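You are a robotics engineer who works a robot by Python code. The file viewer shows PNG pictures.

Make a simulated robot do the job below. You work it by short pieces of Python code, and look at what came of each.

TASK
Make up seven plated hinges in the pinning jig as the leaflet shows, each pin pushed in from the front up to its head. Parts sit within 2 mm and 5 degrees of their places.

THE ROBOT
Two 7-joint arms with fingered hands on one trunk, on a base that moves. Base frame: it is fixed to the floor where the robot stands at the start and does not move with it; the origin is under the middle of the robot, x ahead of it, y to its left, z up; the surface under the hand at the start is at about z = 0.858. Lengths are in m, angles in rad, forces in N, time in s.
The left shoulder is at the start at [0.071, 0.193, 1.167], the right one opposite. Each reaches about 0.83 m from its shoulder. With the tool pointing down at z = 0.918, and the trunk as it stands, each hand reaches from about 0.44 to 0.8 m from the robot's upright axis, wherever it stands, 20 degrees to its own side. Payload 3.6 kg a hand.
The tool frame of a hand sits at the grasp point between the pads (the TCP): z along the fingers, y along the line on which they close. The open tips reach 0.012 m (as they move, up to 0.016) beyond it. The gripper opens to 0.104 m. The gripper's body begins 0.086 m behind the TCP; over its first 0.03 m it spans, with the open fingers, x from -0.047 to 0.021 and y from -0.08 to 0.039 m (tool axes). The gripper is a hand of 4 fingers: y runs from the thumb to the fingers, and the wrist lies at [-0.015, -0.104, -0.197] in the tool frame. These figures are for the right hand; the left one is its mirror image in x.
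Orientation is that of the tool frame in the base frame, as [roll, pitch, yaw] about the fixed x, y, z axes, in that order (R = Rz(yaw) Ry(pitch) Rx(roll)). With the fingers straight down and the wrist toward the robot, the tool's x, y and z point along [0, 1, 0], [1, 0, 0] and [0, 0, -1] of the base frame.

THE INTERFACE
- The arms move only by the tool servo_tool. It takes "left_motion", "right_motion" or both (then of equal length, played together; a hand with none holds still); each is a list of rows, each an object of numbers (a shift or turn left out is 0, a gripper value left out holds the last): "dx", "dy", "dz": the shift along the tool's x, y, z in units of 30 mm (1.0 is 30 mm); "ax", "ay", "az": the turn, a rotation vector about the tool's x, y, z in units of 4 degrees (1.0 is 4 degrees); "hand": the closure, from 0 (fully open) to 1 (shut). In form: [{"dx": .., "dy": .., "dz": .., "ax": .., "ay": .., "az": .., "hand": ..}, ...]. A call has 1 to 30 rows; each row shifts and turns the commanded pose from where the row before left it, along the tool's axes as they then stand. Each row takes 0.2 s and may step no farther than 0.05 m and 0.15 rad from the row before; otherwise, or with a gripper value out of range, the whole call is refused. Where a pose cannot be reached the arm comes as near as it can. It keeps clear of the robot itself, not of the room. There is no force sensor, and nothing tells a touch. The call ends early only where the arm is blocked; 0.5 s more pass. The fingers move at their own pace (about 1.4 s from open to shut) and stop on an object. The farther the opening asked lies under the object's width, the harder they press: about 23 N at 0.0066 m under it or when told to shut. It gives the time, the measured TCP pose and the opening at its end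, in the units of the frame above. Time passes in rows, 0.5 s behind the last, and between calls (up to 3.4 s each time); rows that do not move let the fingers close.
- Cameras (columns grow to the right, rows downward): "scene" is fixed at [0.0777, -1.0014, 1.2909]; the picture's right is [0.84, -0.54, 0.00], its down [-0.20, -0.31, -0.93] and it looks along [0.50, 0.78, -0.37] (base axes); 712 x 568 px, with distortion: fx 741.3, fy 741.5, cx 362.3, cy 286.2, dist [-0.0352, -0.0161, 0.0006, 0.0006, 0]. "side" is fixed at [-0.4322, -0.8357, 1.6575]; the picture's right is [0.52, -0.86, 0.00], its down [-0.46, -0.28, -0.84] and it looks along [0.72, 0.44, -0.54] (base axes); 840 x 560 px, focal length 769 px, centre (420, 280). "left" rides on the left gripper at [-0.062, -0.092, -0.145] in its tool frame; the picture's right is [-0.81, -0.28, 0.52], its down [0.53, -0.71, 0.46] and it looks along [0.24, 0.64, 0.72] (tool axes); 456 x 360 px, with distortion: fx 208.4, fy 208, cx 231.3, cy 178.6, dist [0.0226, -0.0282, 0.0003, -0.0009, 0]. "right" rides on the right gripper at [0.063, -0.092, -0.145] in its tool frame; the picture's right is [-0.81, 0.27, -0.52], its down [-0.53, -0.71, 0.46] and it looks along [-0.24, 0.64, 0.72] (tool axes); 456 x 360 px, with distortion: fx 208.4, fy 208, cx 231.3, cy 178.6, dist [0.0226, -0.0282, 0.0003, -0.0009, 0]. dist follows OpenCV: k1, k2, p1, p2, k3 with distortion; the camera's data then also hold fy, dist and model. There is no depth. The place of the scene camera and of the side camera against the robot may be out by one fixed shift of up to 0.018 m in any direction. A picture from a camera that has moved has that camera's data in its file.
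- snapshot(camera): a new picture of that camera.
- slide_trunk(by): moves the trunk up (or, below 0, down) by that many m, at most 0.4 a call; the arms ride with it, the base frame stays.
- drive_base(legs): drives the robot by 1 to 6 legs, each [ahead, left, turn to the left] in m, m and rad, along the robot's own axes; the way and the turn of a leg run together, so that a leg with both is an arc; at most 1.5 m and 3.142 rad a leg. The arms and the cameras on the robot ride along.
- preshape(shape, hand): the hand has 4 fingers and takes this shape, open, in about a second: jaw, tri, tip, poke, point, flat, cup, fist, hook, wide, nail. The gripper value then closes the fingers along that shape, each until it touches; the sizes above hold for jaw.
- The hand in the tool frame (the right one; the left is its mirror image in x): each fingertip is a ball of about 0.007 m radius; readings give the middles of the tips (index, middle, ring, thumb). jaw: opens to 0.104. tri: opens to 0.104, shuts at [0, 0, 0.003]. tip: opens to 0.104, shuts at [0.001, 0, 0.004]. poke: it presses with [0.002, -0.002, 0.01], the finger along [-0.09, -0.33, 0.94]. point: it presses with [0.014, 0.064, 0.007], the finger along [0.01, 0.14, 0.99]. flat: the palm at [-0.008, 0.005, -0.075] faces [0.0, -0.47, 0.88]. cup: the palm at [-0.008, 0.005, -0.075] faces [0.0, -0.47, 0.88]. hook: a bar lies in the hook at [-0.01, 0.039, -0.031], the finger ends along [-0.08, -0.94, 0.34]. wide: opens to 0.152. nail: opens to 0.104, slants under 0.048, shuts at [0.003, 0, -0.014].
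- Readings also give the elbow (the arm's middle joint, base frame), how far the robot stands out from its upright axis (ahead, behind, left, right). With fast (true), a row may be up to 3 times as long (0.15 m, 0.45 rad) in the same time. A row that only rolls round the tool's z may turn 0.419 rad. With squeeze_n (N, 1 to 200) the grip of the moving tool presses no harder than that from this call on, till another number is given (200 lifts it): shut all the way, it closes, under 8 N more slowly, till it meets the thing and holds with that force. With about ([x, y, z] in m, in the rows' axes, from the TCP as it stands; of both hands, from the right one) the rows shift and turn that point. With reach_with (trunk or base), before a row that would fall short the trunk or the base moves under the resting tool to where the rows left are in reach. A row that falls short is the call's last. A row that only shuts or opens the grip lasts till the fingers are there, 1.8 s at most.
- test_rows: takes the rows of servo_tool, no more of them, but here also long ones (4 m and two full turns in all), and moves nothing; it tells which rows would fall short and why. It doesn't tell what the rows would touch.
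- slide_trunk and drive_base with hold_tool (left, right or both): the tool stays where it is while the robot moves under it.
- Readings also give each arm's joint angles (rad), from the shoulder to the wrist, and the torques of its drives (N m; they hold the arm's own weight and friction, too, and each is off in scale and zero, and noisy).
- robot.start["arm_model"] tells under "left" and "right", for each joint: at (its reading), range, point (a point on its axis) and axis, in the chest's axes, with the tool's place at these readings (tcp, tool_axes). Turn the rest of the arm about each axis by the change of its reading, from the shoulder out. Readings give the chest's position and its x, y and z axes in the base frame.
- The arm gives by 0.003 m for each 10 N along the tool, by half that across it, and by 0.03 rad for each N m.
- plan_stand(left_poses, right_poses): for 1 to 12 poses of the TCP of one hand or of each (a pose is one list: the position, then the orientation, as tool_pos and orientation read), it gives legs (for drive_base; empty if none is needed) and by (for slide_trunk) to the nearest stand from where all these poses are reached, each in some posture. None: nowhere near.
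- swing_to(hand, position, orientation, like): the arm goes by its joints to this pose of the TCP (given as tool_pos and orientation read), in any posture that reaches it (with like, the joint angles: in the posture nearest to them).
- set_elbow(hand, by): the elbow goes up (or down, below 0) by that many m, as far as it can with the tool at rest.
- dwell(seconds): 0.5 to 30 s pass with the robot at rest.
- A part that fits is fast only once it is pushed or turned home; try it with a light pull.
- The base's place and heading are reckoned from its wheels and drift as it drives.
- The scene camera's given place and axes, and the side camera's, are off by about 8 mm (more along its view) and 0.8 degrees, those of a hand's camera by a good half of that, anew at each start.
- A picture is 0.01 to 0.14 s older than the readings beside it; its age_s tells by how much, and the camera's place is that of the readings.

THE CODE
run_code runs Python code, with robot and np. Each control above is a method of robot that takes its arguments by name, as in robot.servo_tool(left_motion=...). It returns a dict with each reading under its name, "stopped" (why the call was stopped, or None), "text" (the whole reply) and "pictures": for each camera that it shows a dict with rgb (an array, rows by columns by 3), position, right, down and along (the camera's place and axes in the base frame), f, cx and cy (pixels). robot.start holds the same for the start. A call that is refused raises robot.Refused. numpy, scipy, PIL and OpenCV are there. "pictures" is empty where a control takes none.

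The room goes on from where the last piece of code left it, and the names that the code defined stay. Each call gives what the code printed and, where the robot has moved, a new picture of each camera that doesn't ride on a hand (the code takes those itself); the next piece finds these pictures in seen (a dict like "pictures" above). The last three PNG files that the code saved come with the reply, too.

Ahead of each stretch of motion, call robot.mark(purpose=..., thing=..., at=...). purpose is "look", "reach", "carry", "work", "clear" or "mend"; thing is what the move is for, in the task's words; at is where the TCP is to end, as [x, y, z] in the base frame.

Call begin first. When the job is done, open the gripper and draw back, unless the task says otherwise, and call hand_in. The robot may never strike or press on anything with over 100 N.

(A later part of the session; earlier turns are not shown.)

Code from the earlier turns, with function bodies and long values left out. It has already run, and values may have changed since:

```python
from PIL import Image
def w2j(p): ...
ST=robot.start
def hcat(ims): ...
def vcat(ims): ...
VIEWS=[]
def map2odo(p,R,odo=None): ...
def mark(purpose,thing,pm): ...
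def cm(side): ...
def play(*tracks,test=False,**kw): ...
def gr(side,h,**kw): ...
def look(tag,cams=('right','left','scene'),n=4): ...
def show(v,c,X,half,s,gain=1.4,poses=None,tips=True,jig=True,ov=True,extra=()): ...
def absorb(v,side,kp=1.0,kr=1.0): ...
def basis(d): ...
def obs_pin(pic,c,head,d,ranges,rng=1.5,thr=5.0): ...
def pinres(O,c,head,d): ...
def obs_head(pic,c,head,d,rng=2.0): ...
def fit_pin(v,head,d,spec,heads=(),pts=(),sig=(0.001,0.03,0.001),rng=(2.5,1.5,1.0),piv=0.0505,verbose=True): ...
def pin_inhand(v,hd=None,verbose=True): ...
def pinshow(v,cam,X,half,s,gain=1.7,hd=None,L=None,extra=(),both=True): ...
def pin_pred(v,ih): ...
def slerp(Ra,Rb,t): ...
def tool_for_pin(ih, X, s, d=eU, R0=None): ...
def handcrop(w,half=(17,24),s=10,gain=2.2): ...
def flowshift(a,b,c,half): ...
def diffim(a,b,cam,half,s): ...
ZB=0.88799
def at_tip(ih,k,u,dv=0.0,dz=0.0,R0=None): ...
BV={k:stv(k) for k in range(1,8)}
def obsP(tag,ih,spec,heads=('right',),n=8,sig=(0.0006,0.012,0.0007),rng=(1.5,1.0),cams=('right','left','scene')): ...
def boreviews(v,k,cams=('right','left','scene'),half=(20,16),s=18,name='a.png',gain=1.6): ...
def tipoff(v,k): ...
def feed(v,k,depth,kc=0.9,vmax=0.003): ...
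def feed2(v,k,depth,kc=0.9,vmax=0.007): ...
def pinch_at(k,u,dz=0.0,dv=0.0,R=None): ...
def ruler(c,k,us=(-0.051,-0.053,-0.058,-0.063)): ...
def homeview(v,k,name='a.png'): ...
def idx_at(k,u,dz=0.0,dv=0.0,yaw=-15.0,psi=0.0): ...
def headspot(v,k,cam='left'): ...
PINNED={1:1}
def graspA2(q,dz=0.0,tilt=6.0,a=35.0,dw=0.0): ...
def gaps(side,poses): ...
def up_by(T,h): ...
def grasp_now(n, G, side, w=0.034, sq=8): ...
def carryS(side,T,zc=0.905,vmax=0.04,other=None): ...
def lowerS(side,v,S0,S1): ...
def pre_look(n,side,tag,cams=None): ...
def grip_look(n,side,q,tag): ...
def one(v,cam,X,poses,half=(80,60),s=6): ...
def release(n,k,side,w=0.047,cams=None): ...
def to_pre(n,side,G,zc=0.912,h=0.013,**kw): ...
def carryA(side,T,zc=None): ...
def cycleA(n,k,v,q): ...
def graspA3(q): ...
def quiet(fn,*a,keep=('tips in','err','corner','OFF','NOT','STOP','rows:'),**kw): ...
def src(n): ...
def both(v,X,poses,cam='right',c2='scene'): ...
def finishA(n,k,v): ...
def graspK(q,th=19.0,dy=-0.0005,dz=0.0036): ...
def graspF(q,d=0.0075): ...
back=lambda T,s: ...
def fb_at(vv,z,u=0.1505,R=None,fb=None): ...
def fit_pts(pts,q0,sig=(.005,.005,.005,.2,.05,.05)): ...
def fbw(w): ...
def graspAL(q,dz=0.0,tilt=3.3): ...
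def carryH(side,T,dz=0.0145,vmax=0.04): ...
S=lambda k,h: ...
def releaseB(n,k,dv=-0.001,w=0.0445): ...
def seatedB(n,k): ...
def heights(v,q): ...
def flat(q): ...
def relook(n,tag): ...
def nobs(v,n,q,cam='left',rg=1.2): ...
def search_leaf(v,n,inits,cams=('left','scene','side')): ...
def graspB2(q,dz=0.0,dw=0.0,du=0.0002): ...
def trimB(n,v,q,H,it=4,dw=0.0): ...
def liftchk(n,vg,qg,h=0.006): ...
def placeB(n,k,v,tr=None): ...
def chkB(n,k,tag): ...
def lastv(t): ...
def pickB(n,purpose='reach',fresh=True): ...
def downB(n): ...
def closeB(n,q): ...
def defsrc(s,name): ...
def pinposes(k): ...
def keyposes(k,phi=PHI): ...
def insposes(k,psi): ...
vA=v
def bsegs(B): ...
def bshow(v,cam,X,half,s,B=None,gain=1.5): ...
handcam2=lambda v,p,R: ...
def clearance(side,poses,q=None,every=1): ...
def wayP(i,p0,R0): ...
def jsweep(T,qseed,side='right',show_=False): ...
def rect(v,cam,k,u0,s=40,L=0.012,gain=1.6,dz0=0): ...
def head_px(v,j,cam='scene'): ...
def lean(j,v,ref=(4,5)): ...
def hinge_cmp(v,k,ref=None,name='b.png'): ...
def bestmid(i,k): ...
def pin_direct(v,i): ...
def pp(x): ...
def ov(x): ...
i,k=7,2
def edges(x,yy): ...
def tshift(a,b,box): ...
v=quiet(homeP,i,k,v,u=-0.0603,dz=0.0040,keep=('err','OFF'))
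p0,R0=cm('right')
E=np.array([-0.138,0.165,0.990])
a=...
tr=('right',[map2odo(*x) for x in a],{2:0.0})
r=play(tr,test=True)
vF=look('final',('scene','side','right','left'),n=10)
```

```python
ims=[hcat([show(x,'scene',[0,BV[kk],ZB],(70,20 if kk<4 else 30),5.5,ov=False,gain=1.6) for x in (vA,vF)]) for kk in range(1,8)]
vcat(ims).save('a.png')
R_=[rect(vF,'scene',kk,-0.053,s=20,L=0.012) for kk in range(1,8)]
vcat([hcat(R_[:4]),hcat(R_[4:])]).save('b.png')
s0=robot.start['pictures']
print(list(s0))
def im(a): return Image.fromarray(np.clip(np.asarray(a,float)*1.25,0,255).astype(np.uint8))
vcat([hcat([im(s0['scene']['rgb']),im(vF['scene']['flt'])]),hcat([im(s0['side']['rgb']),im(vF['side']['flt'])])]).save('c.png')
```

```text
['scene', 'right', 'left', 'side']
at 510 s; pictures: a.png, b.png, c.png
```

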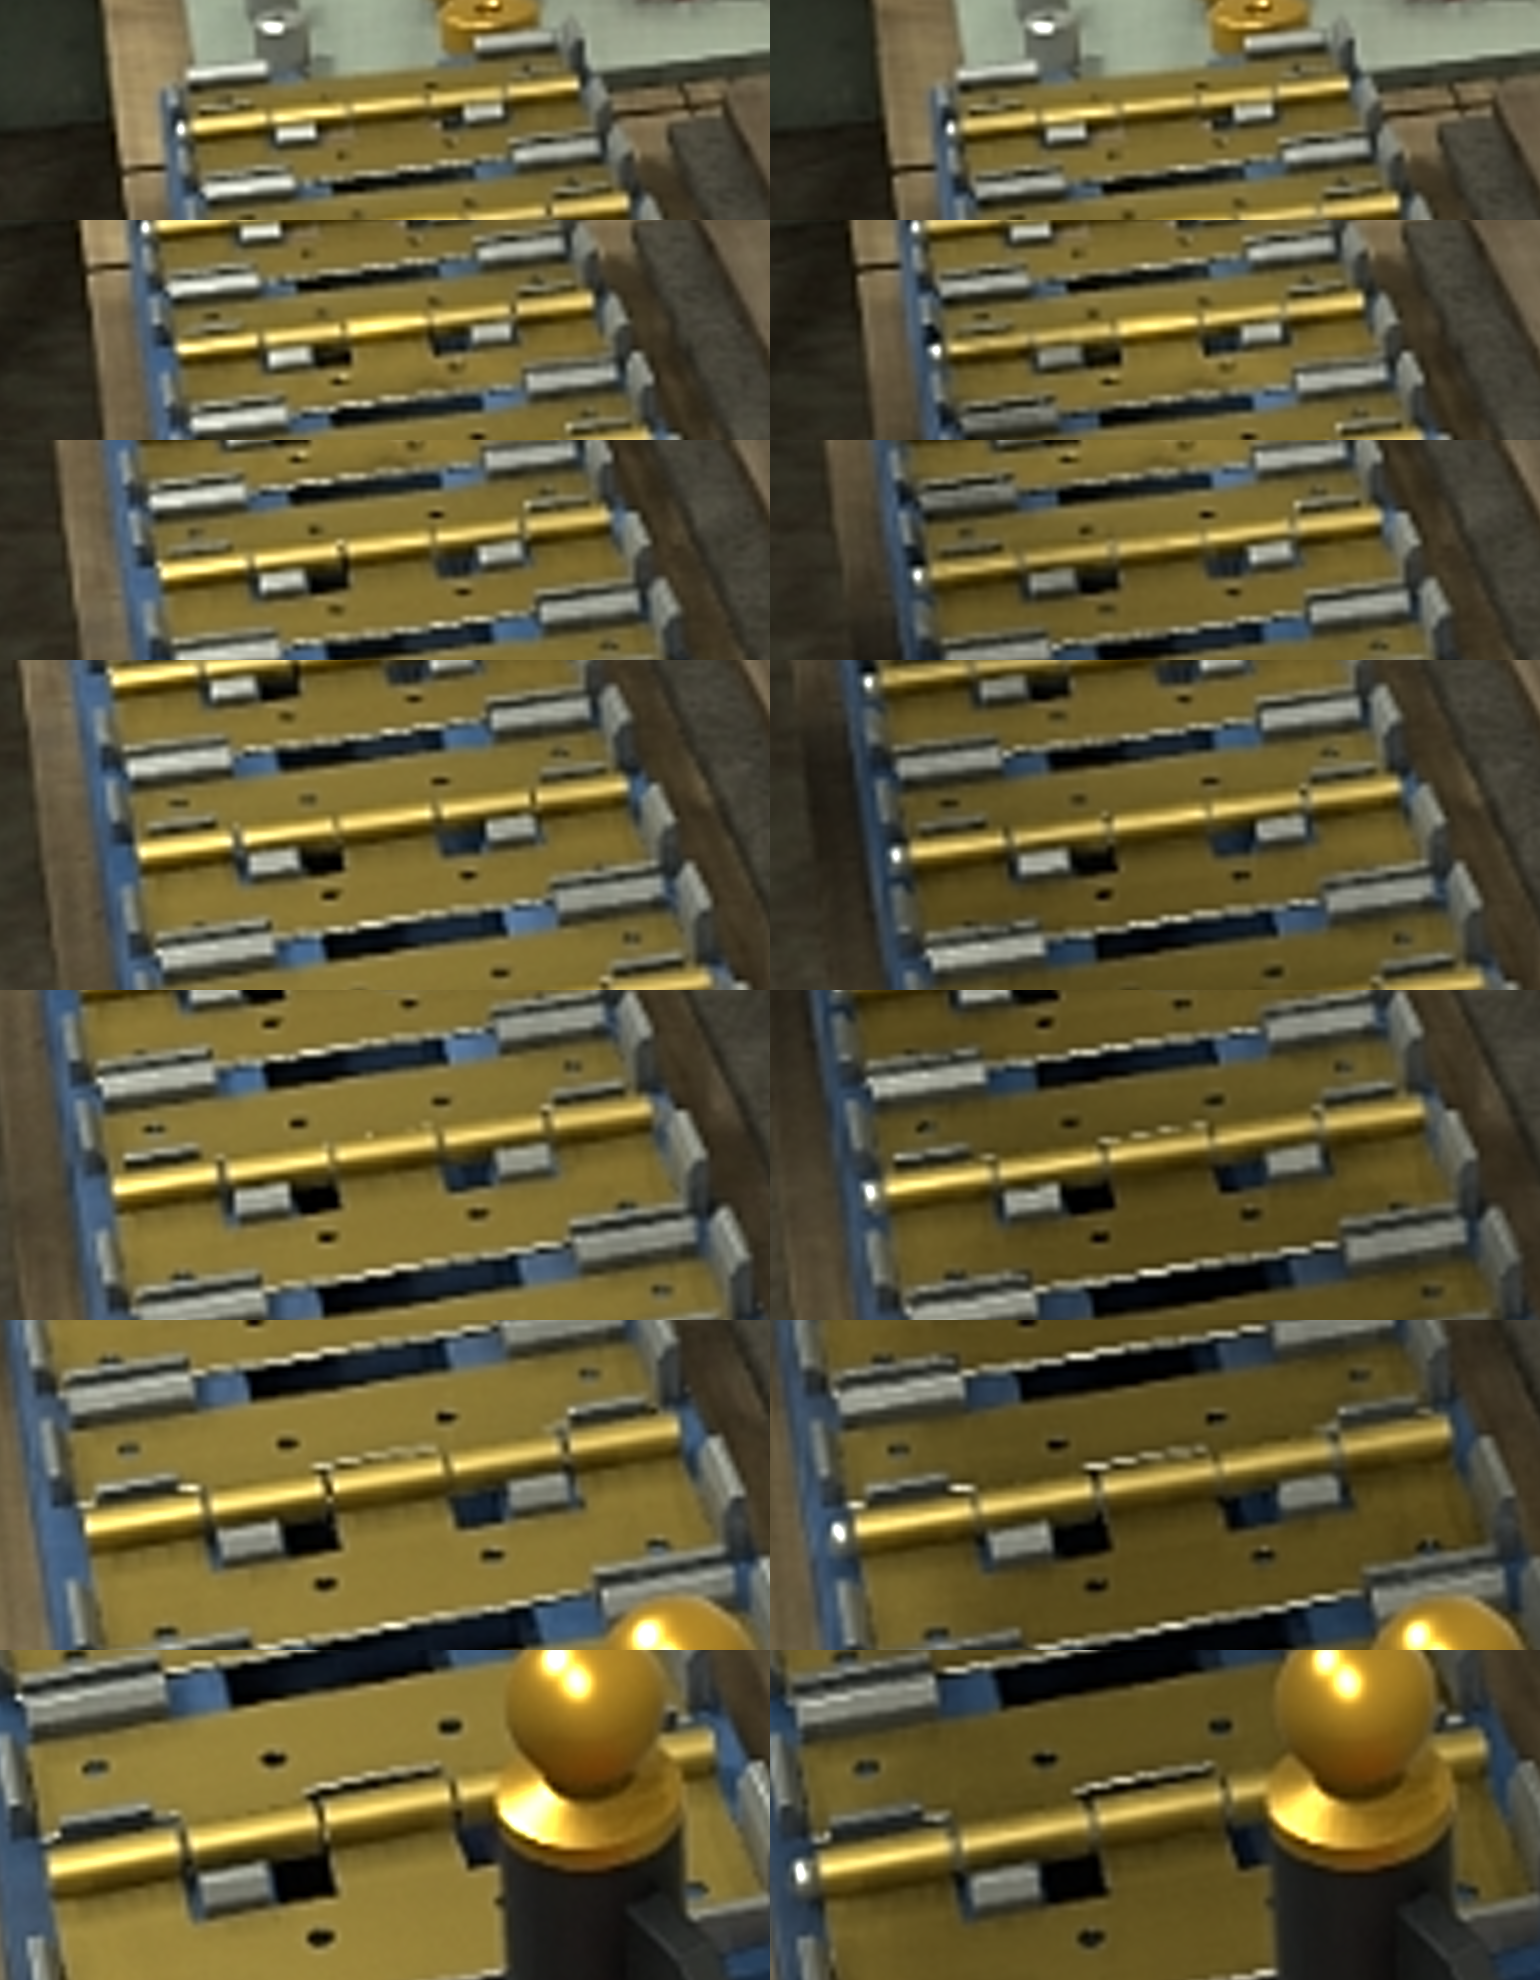

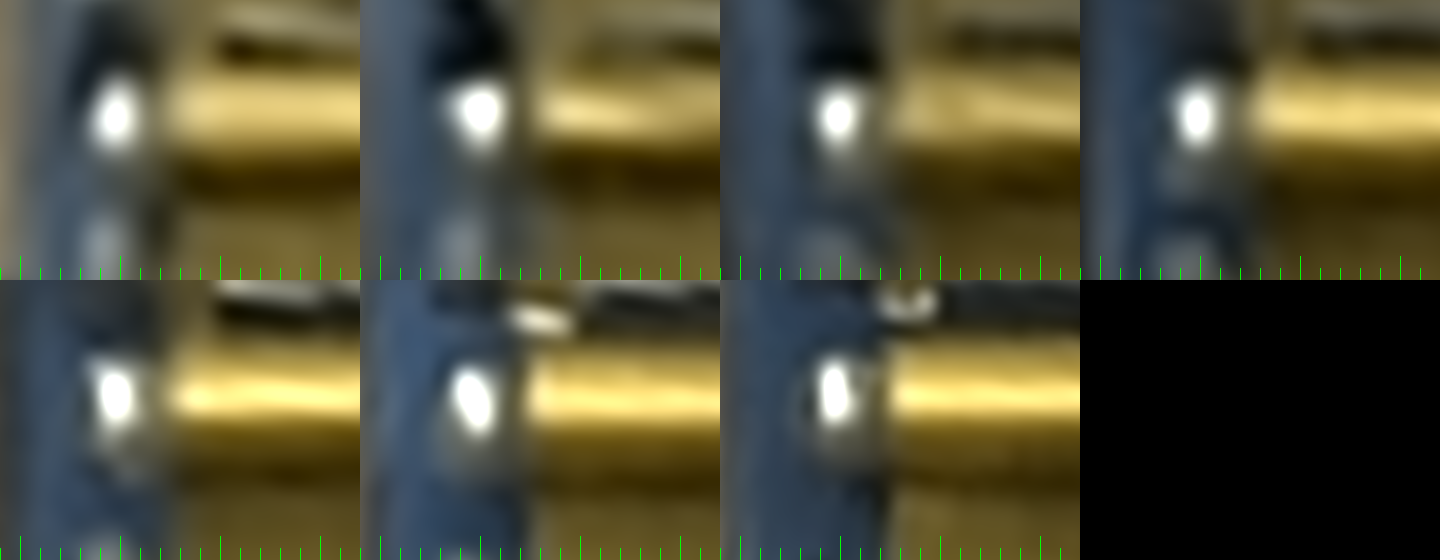

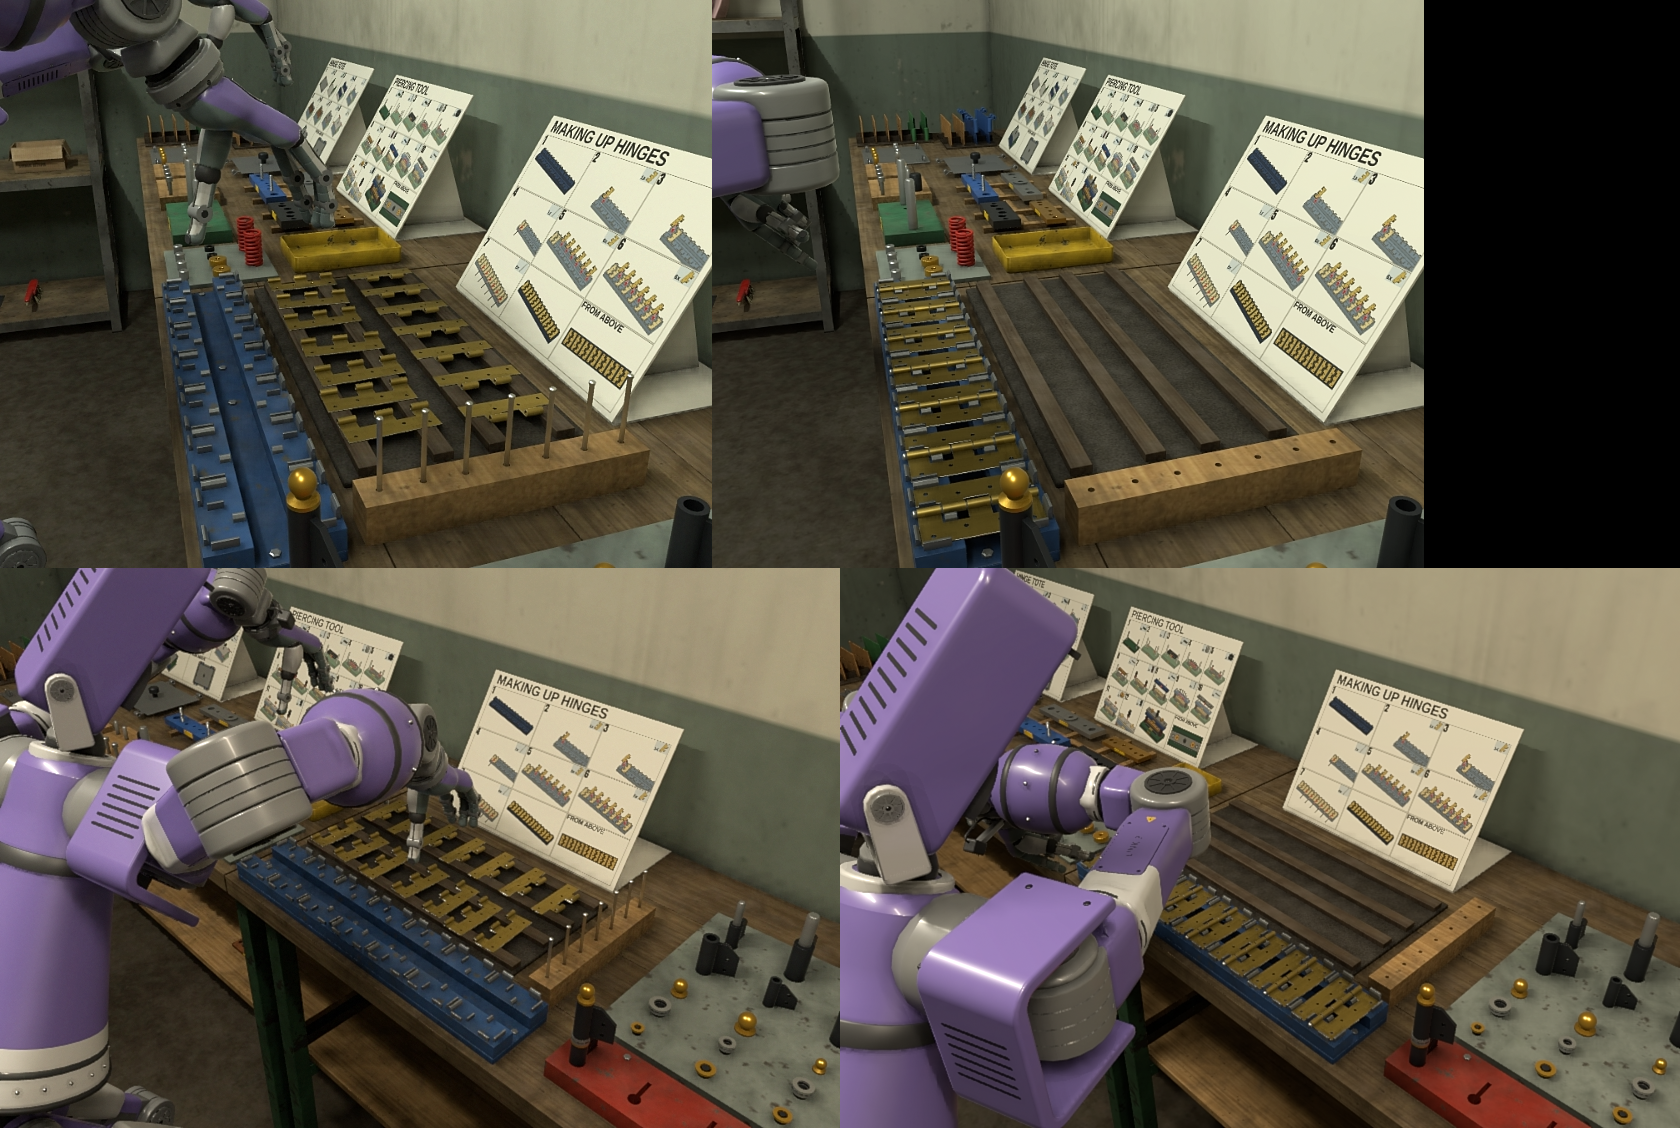

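```python
vcat([show(vF,'scene',[0,0.5*(BV[1]+BV[2]),ZB],(60,32),12,ov=False,gain=1.6),hcat([im(vF['right']['flt']).resize((720,568),Image.BICUBIC),im(vF['left']['flt']).resize((720,568),Image.BICUBIC)])]).save('a.png')
print([ (j,x['tag']) for j,x in enumerate(VIEWS) if '1' in x['tag']][:60])
```

```text
[(4, 'hoverA1'), (5, 'preA1'), (6, 'atA1'), (7, 'gripA1'), (8, 'hovJ1'), (13, 'hovJ1'), (14, 'inJ1'), (15, 'preB1'), (16, 'gripB1'), (17, 'liftB1'), (18, 'liftB1b'), (19, 'atB1'), (20, 'gripB1'), (21, 'liftB1'), (22, 'preB1'), (23, 'gripB1'), (24, 'liftB1'), (25, 'liftB1c'), (26, 'hovJ1B'), (28, 'atB1m'), (29, 'gripB1m'), (30, 'hovB1m'), (31, 'nailB1'), (33, 'preB1L'), (34, 'gripB1L'), (35, 'hoverB1L'), (36, 'lowB1L'), (37, 'relB1L'), (38, 'Q1'), (39, 'prePin1'), (40, 'atPin1'), (41, 'gripPin1'), (42, 'liftPin1'), (43, 'chkPin1'), (44, 'chk2Pin1'), (45, 'pressPin1'), (46, 'upPin1'), (47, 'dwellPin1'), (48, 'hovPin1'), (49, 'entPin1'), (50, 'inPin1'), (51, 'behindPin1'), (52, 'pushPin1'), (53, 'pushPin1b'), (54, 'idxPin1'), (55, 'homePin1'), (56, 'A1look'), (81, 'A1look2'), (88, 'planA1'), (89, 'preA1'), (90, 'gripA1'), (91, 'pushA1'), (98, 'preA1L'), (99, 'gripA1L'), (100, 'slidA1'), (101, 'offA1'), (103, 'preA1R'), (104, 'preA1R2'), (105, 'preA1R3'), (106, 'gripA1')]
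at 510 s; pictures: a.png
```

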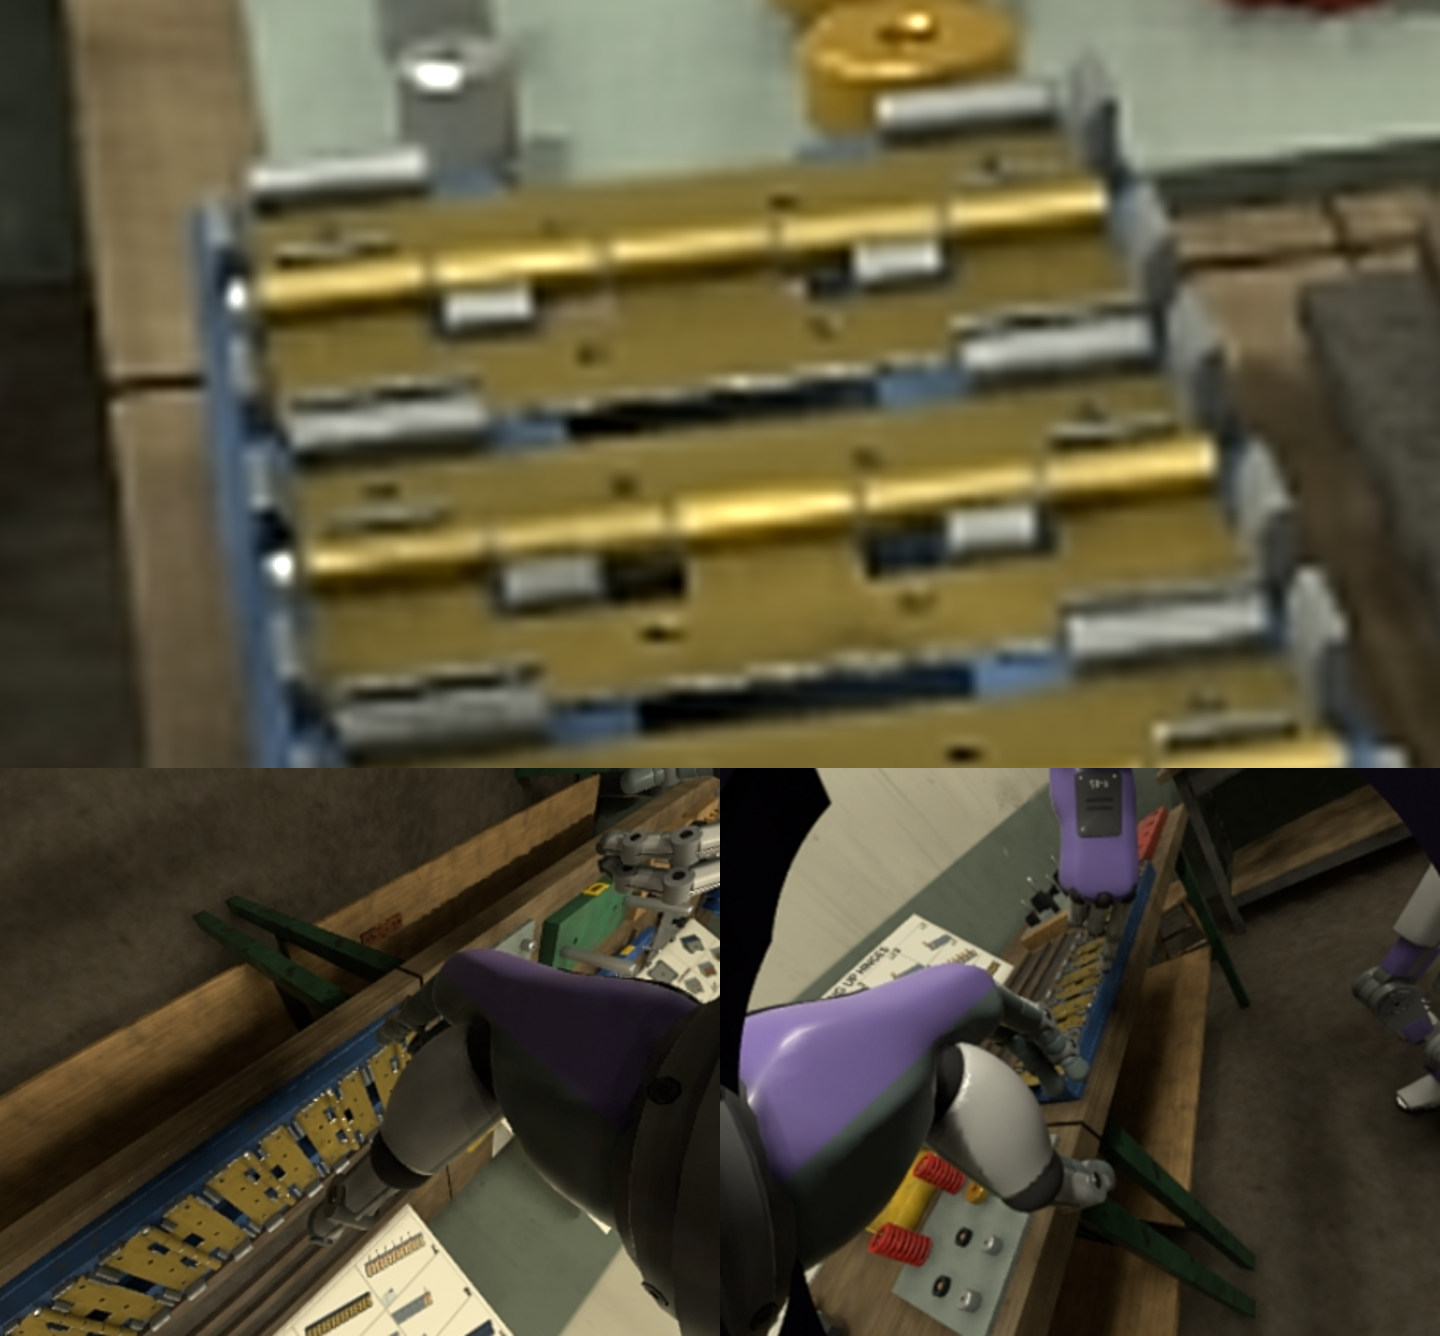

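```python
mark('clear','hinges',cm('left')[0]); r=gr('left',0.0)
vG=look('final2',('scene',),n=4); print([ (kk,headpos(vG,kk,-0.055,rg=0.004)) for kk in range(1,8)], ST['left_grip_width'], ST['right_grip_width'])
```

```text
left t 516.0 tcp [-201.1  424.7  987. ] meas-cmd mm [-1.1  4.7  2. ] mrad [ 1.8 -5.6 -2.5] width 94.6 elbow [-0.5   0.41  1.09]
   q [1.4, 1.09, -0.56, 1.18, 2.05, -1.7, -1.36] tips [[-9.3, 58.5, 3.9], [8.7, 58.1, 4.2], [-0.6, -59.4, 1.3]]
[(1, (np.float64(-53.3), 137)), (2, (np.float64(-52.7), 147)), (3, (np.float64(-53.1), 138)), (4, (np.float64(-53.2), 141)), (5, (np.float64(-53.3), 170)), (6, (np.float64(-53.0), 169)), (7, (np.float64(-53.4), 183))] 0.0946 0.0964
at 518 s; pictures: scene, side
```

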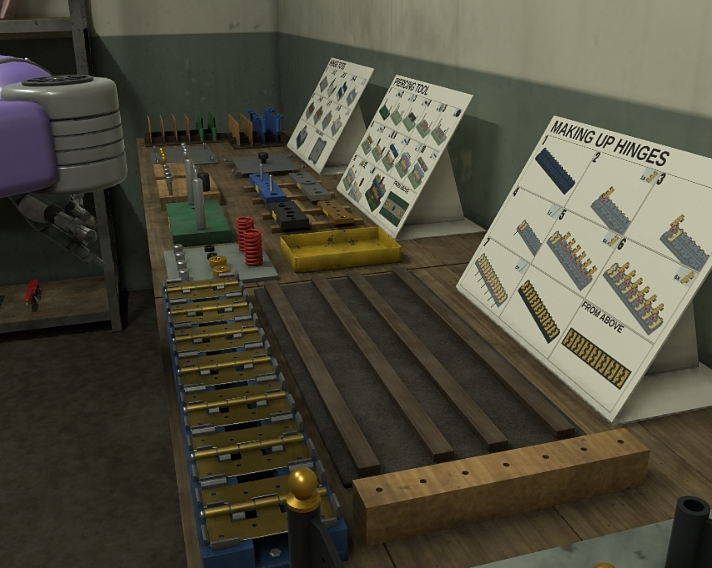

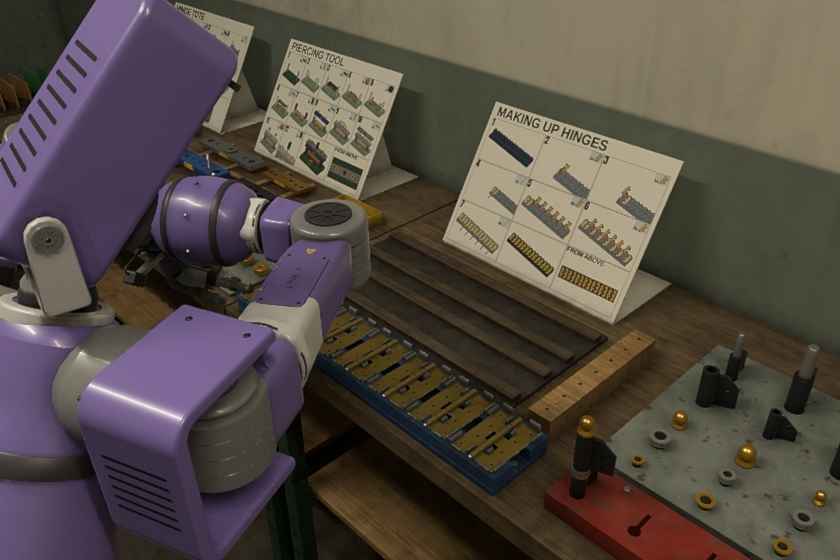

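Request:
hand_in()

```text
Handed in.
```

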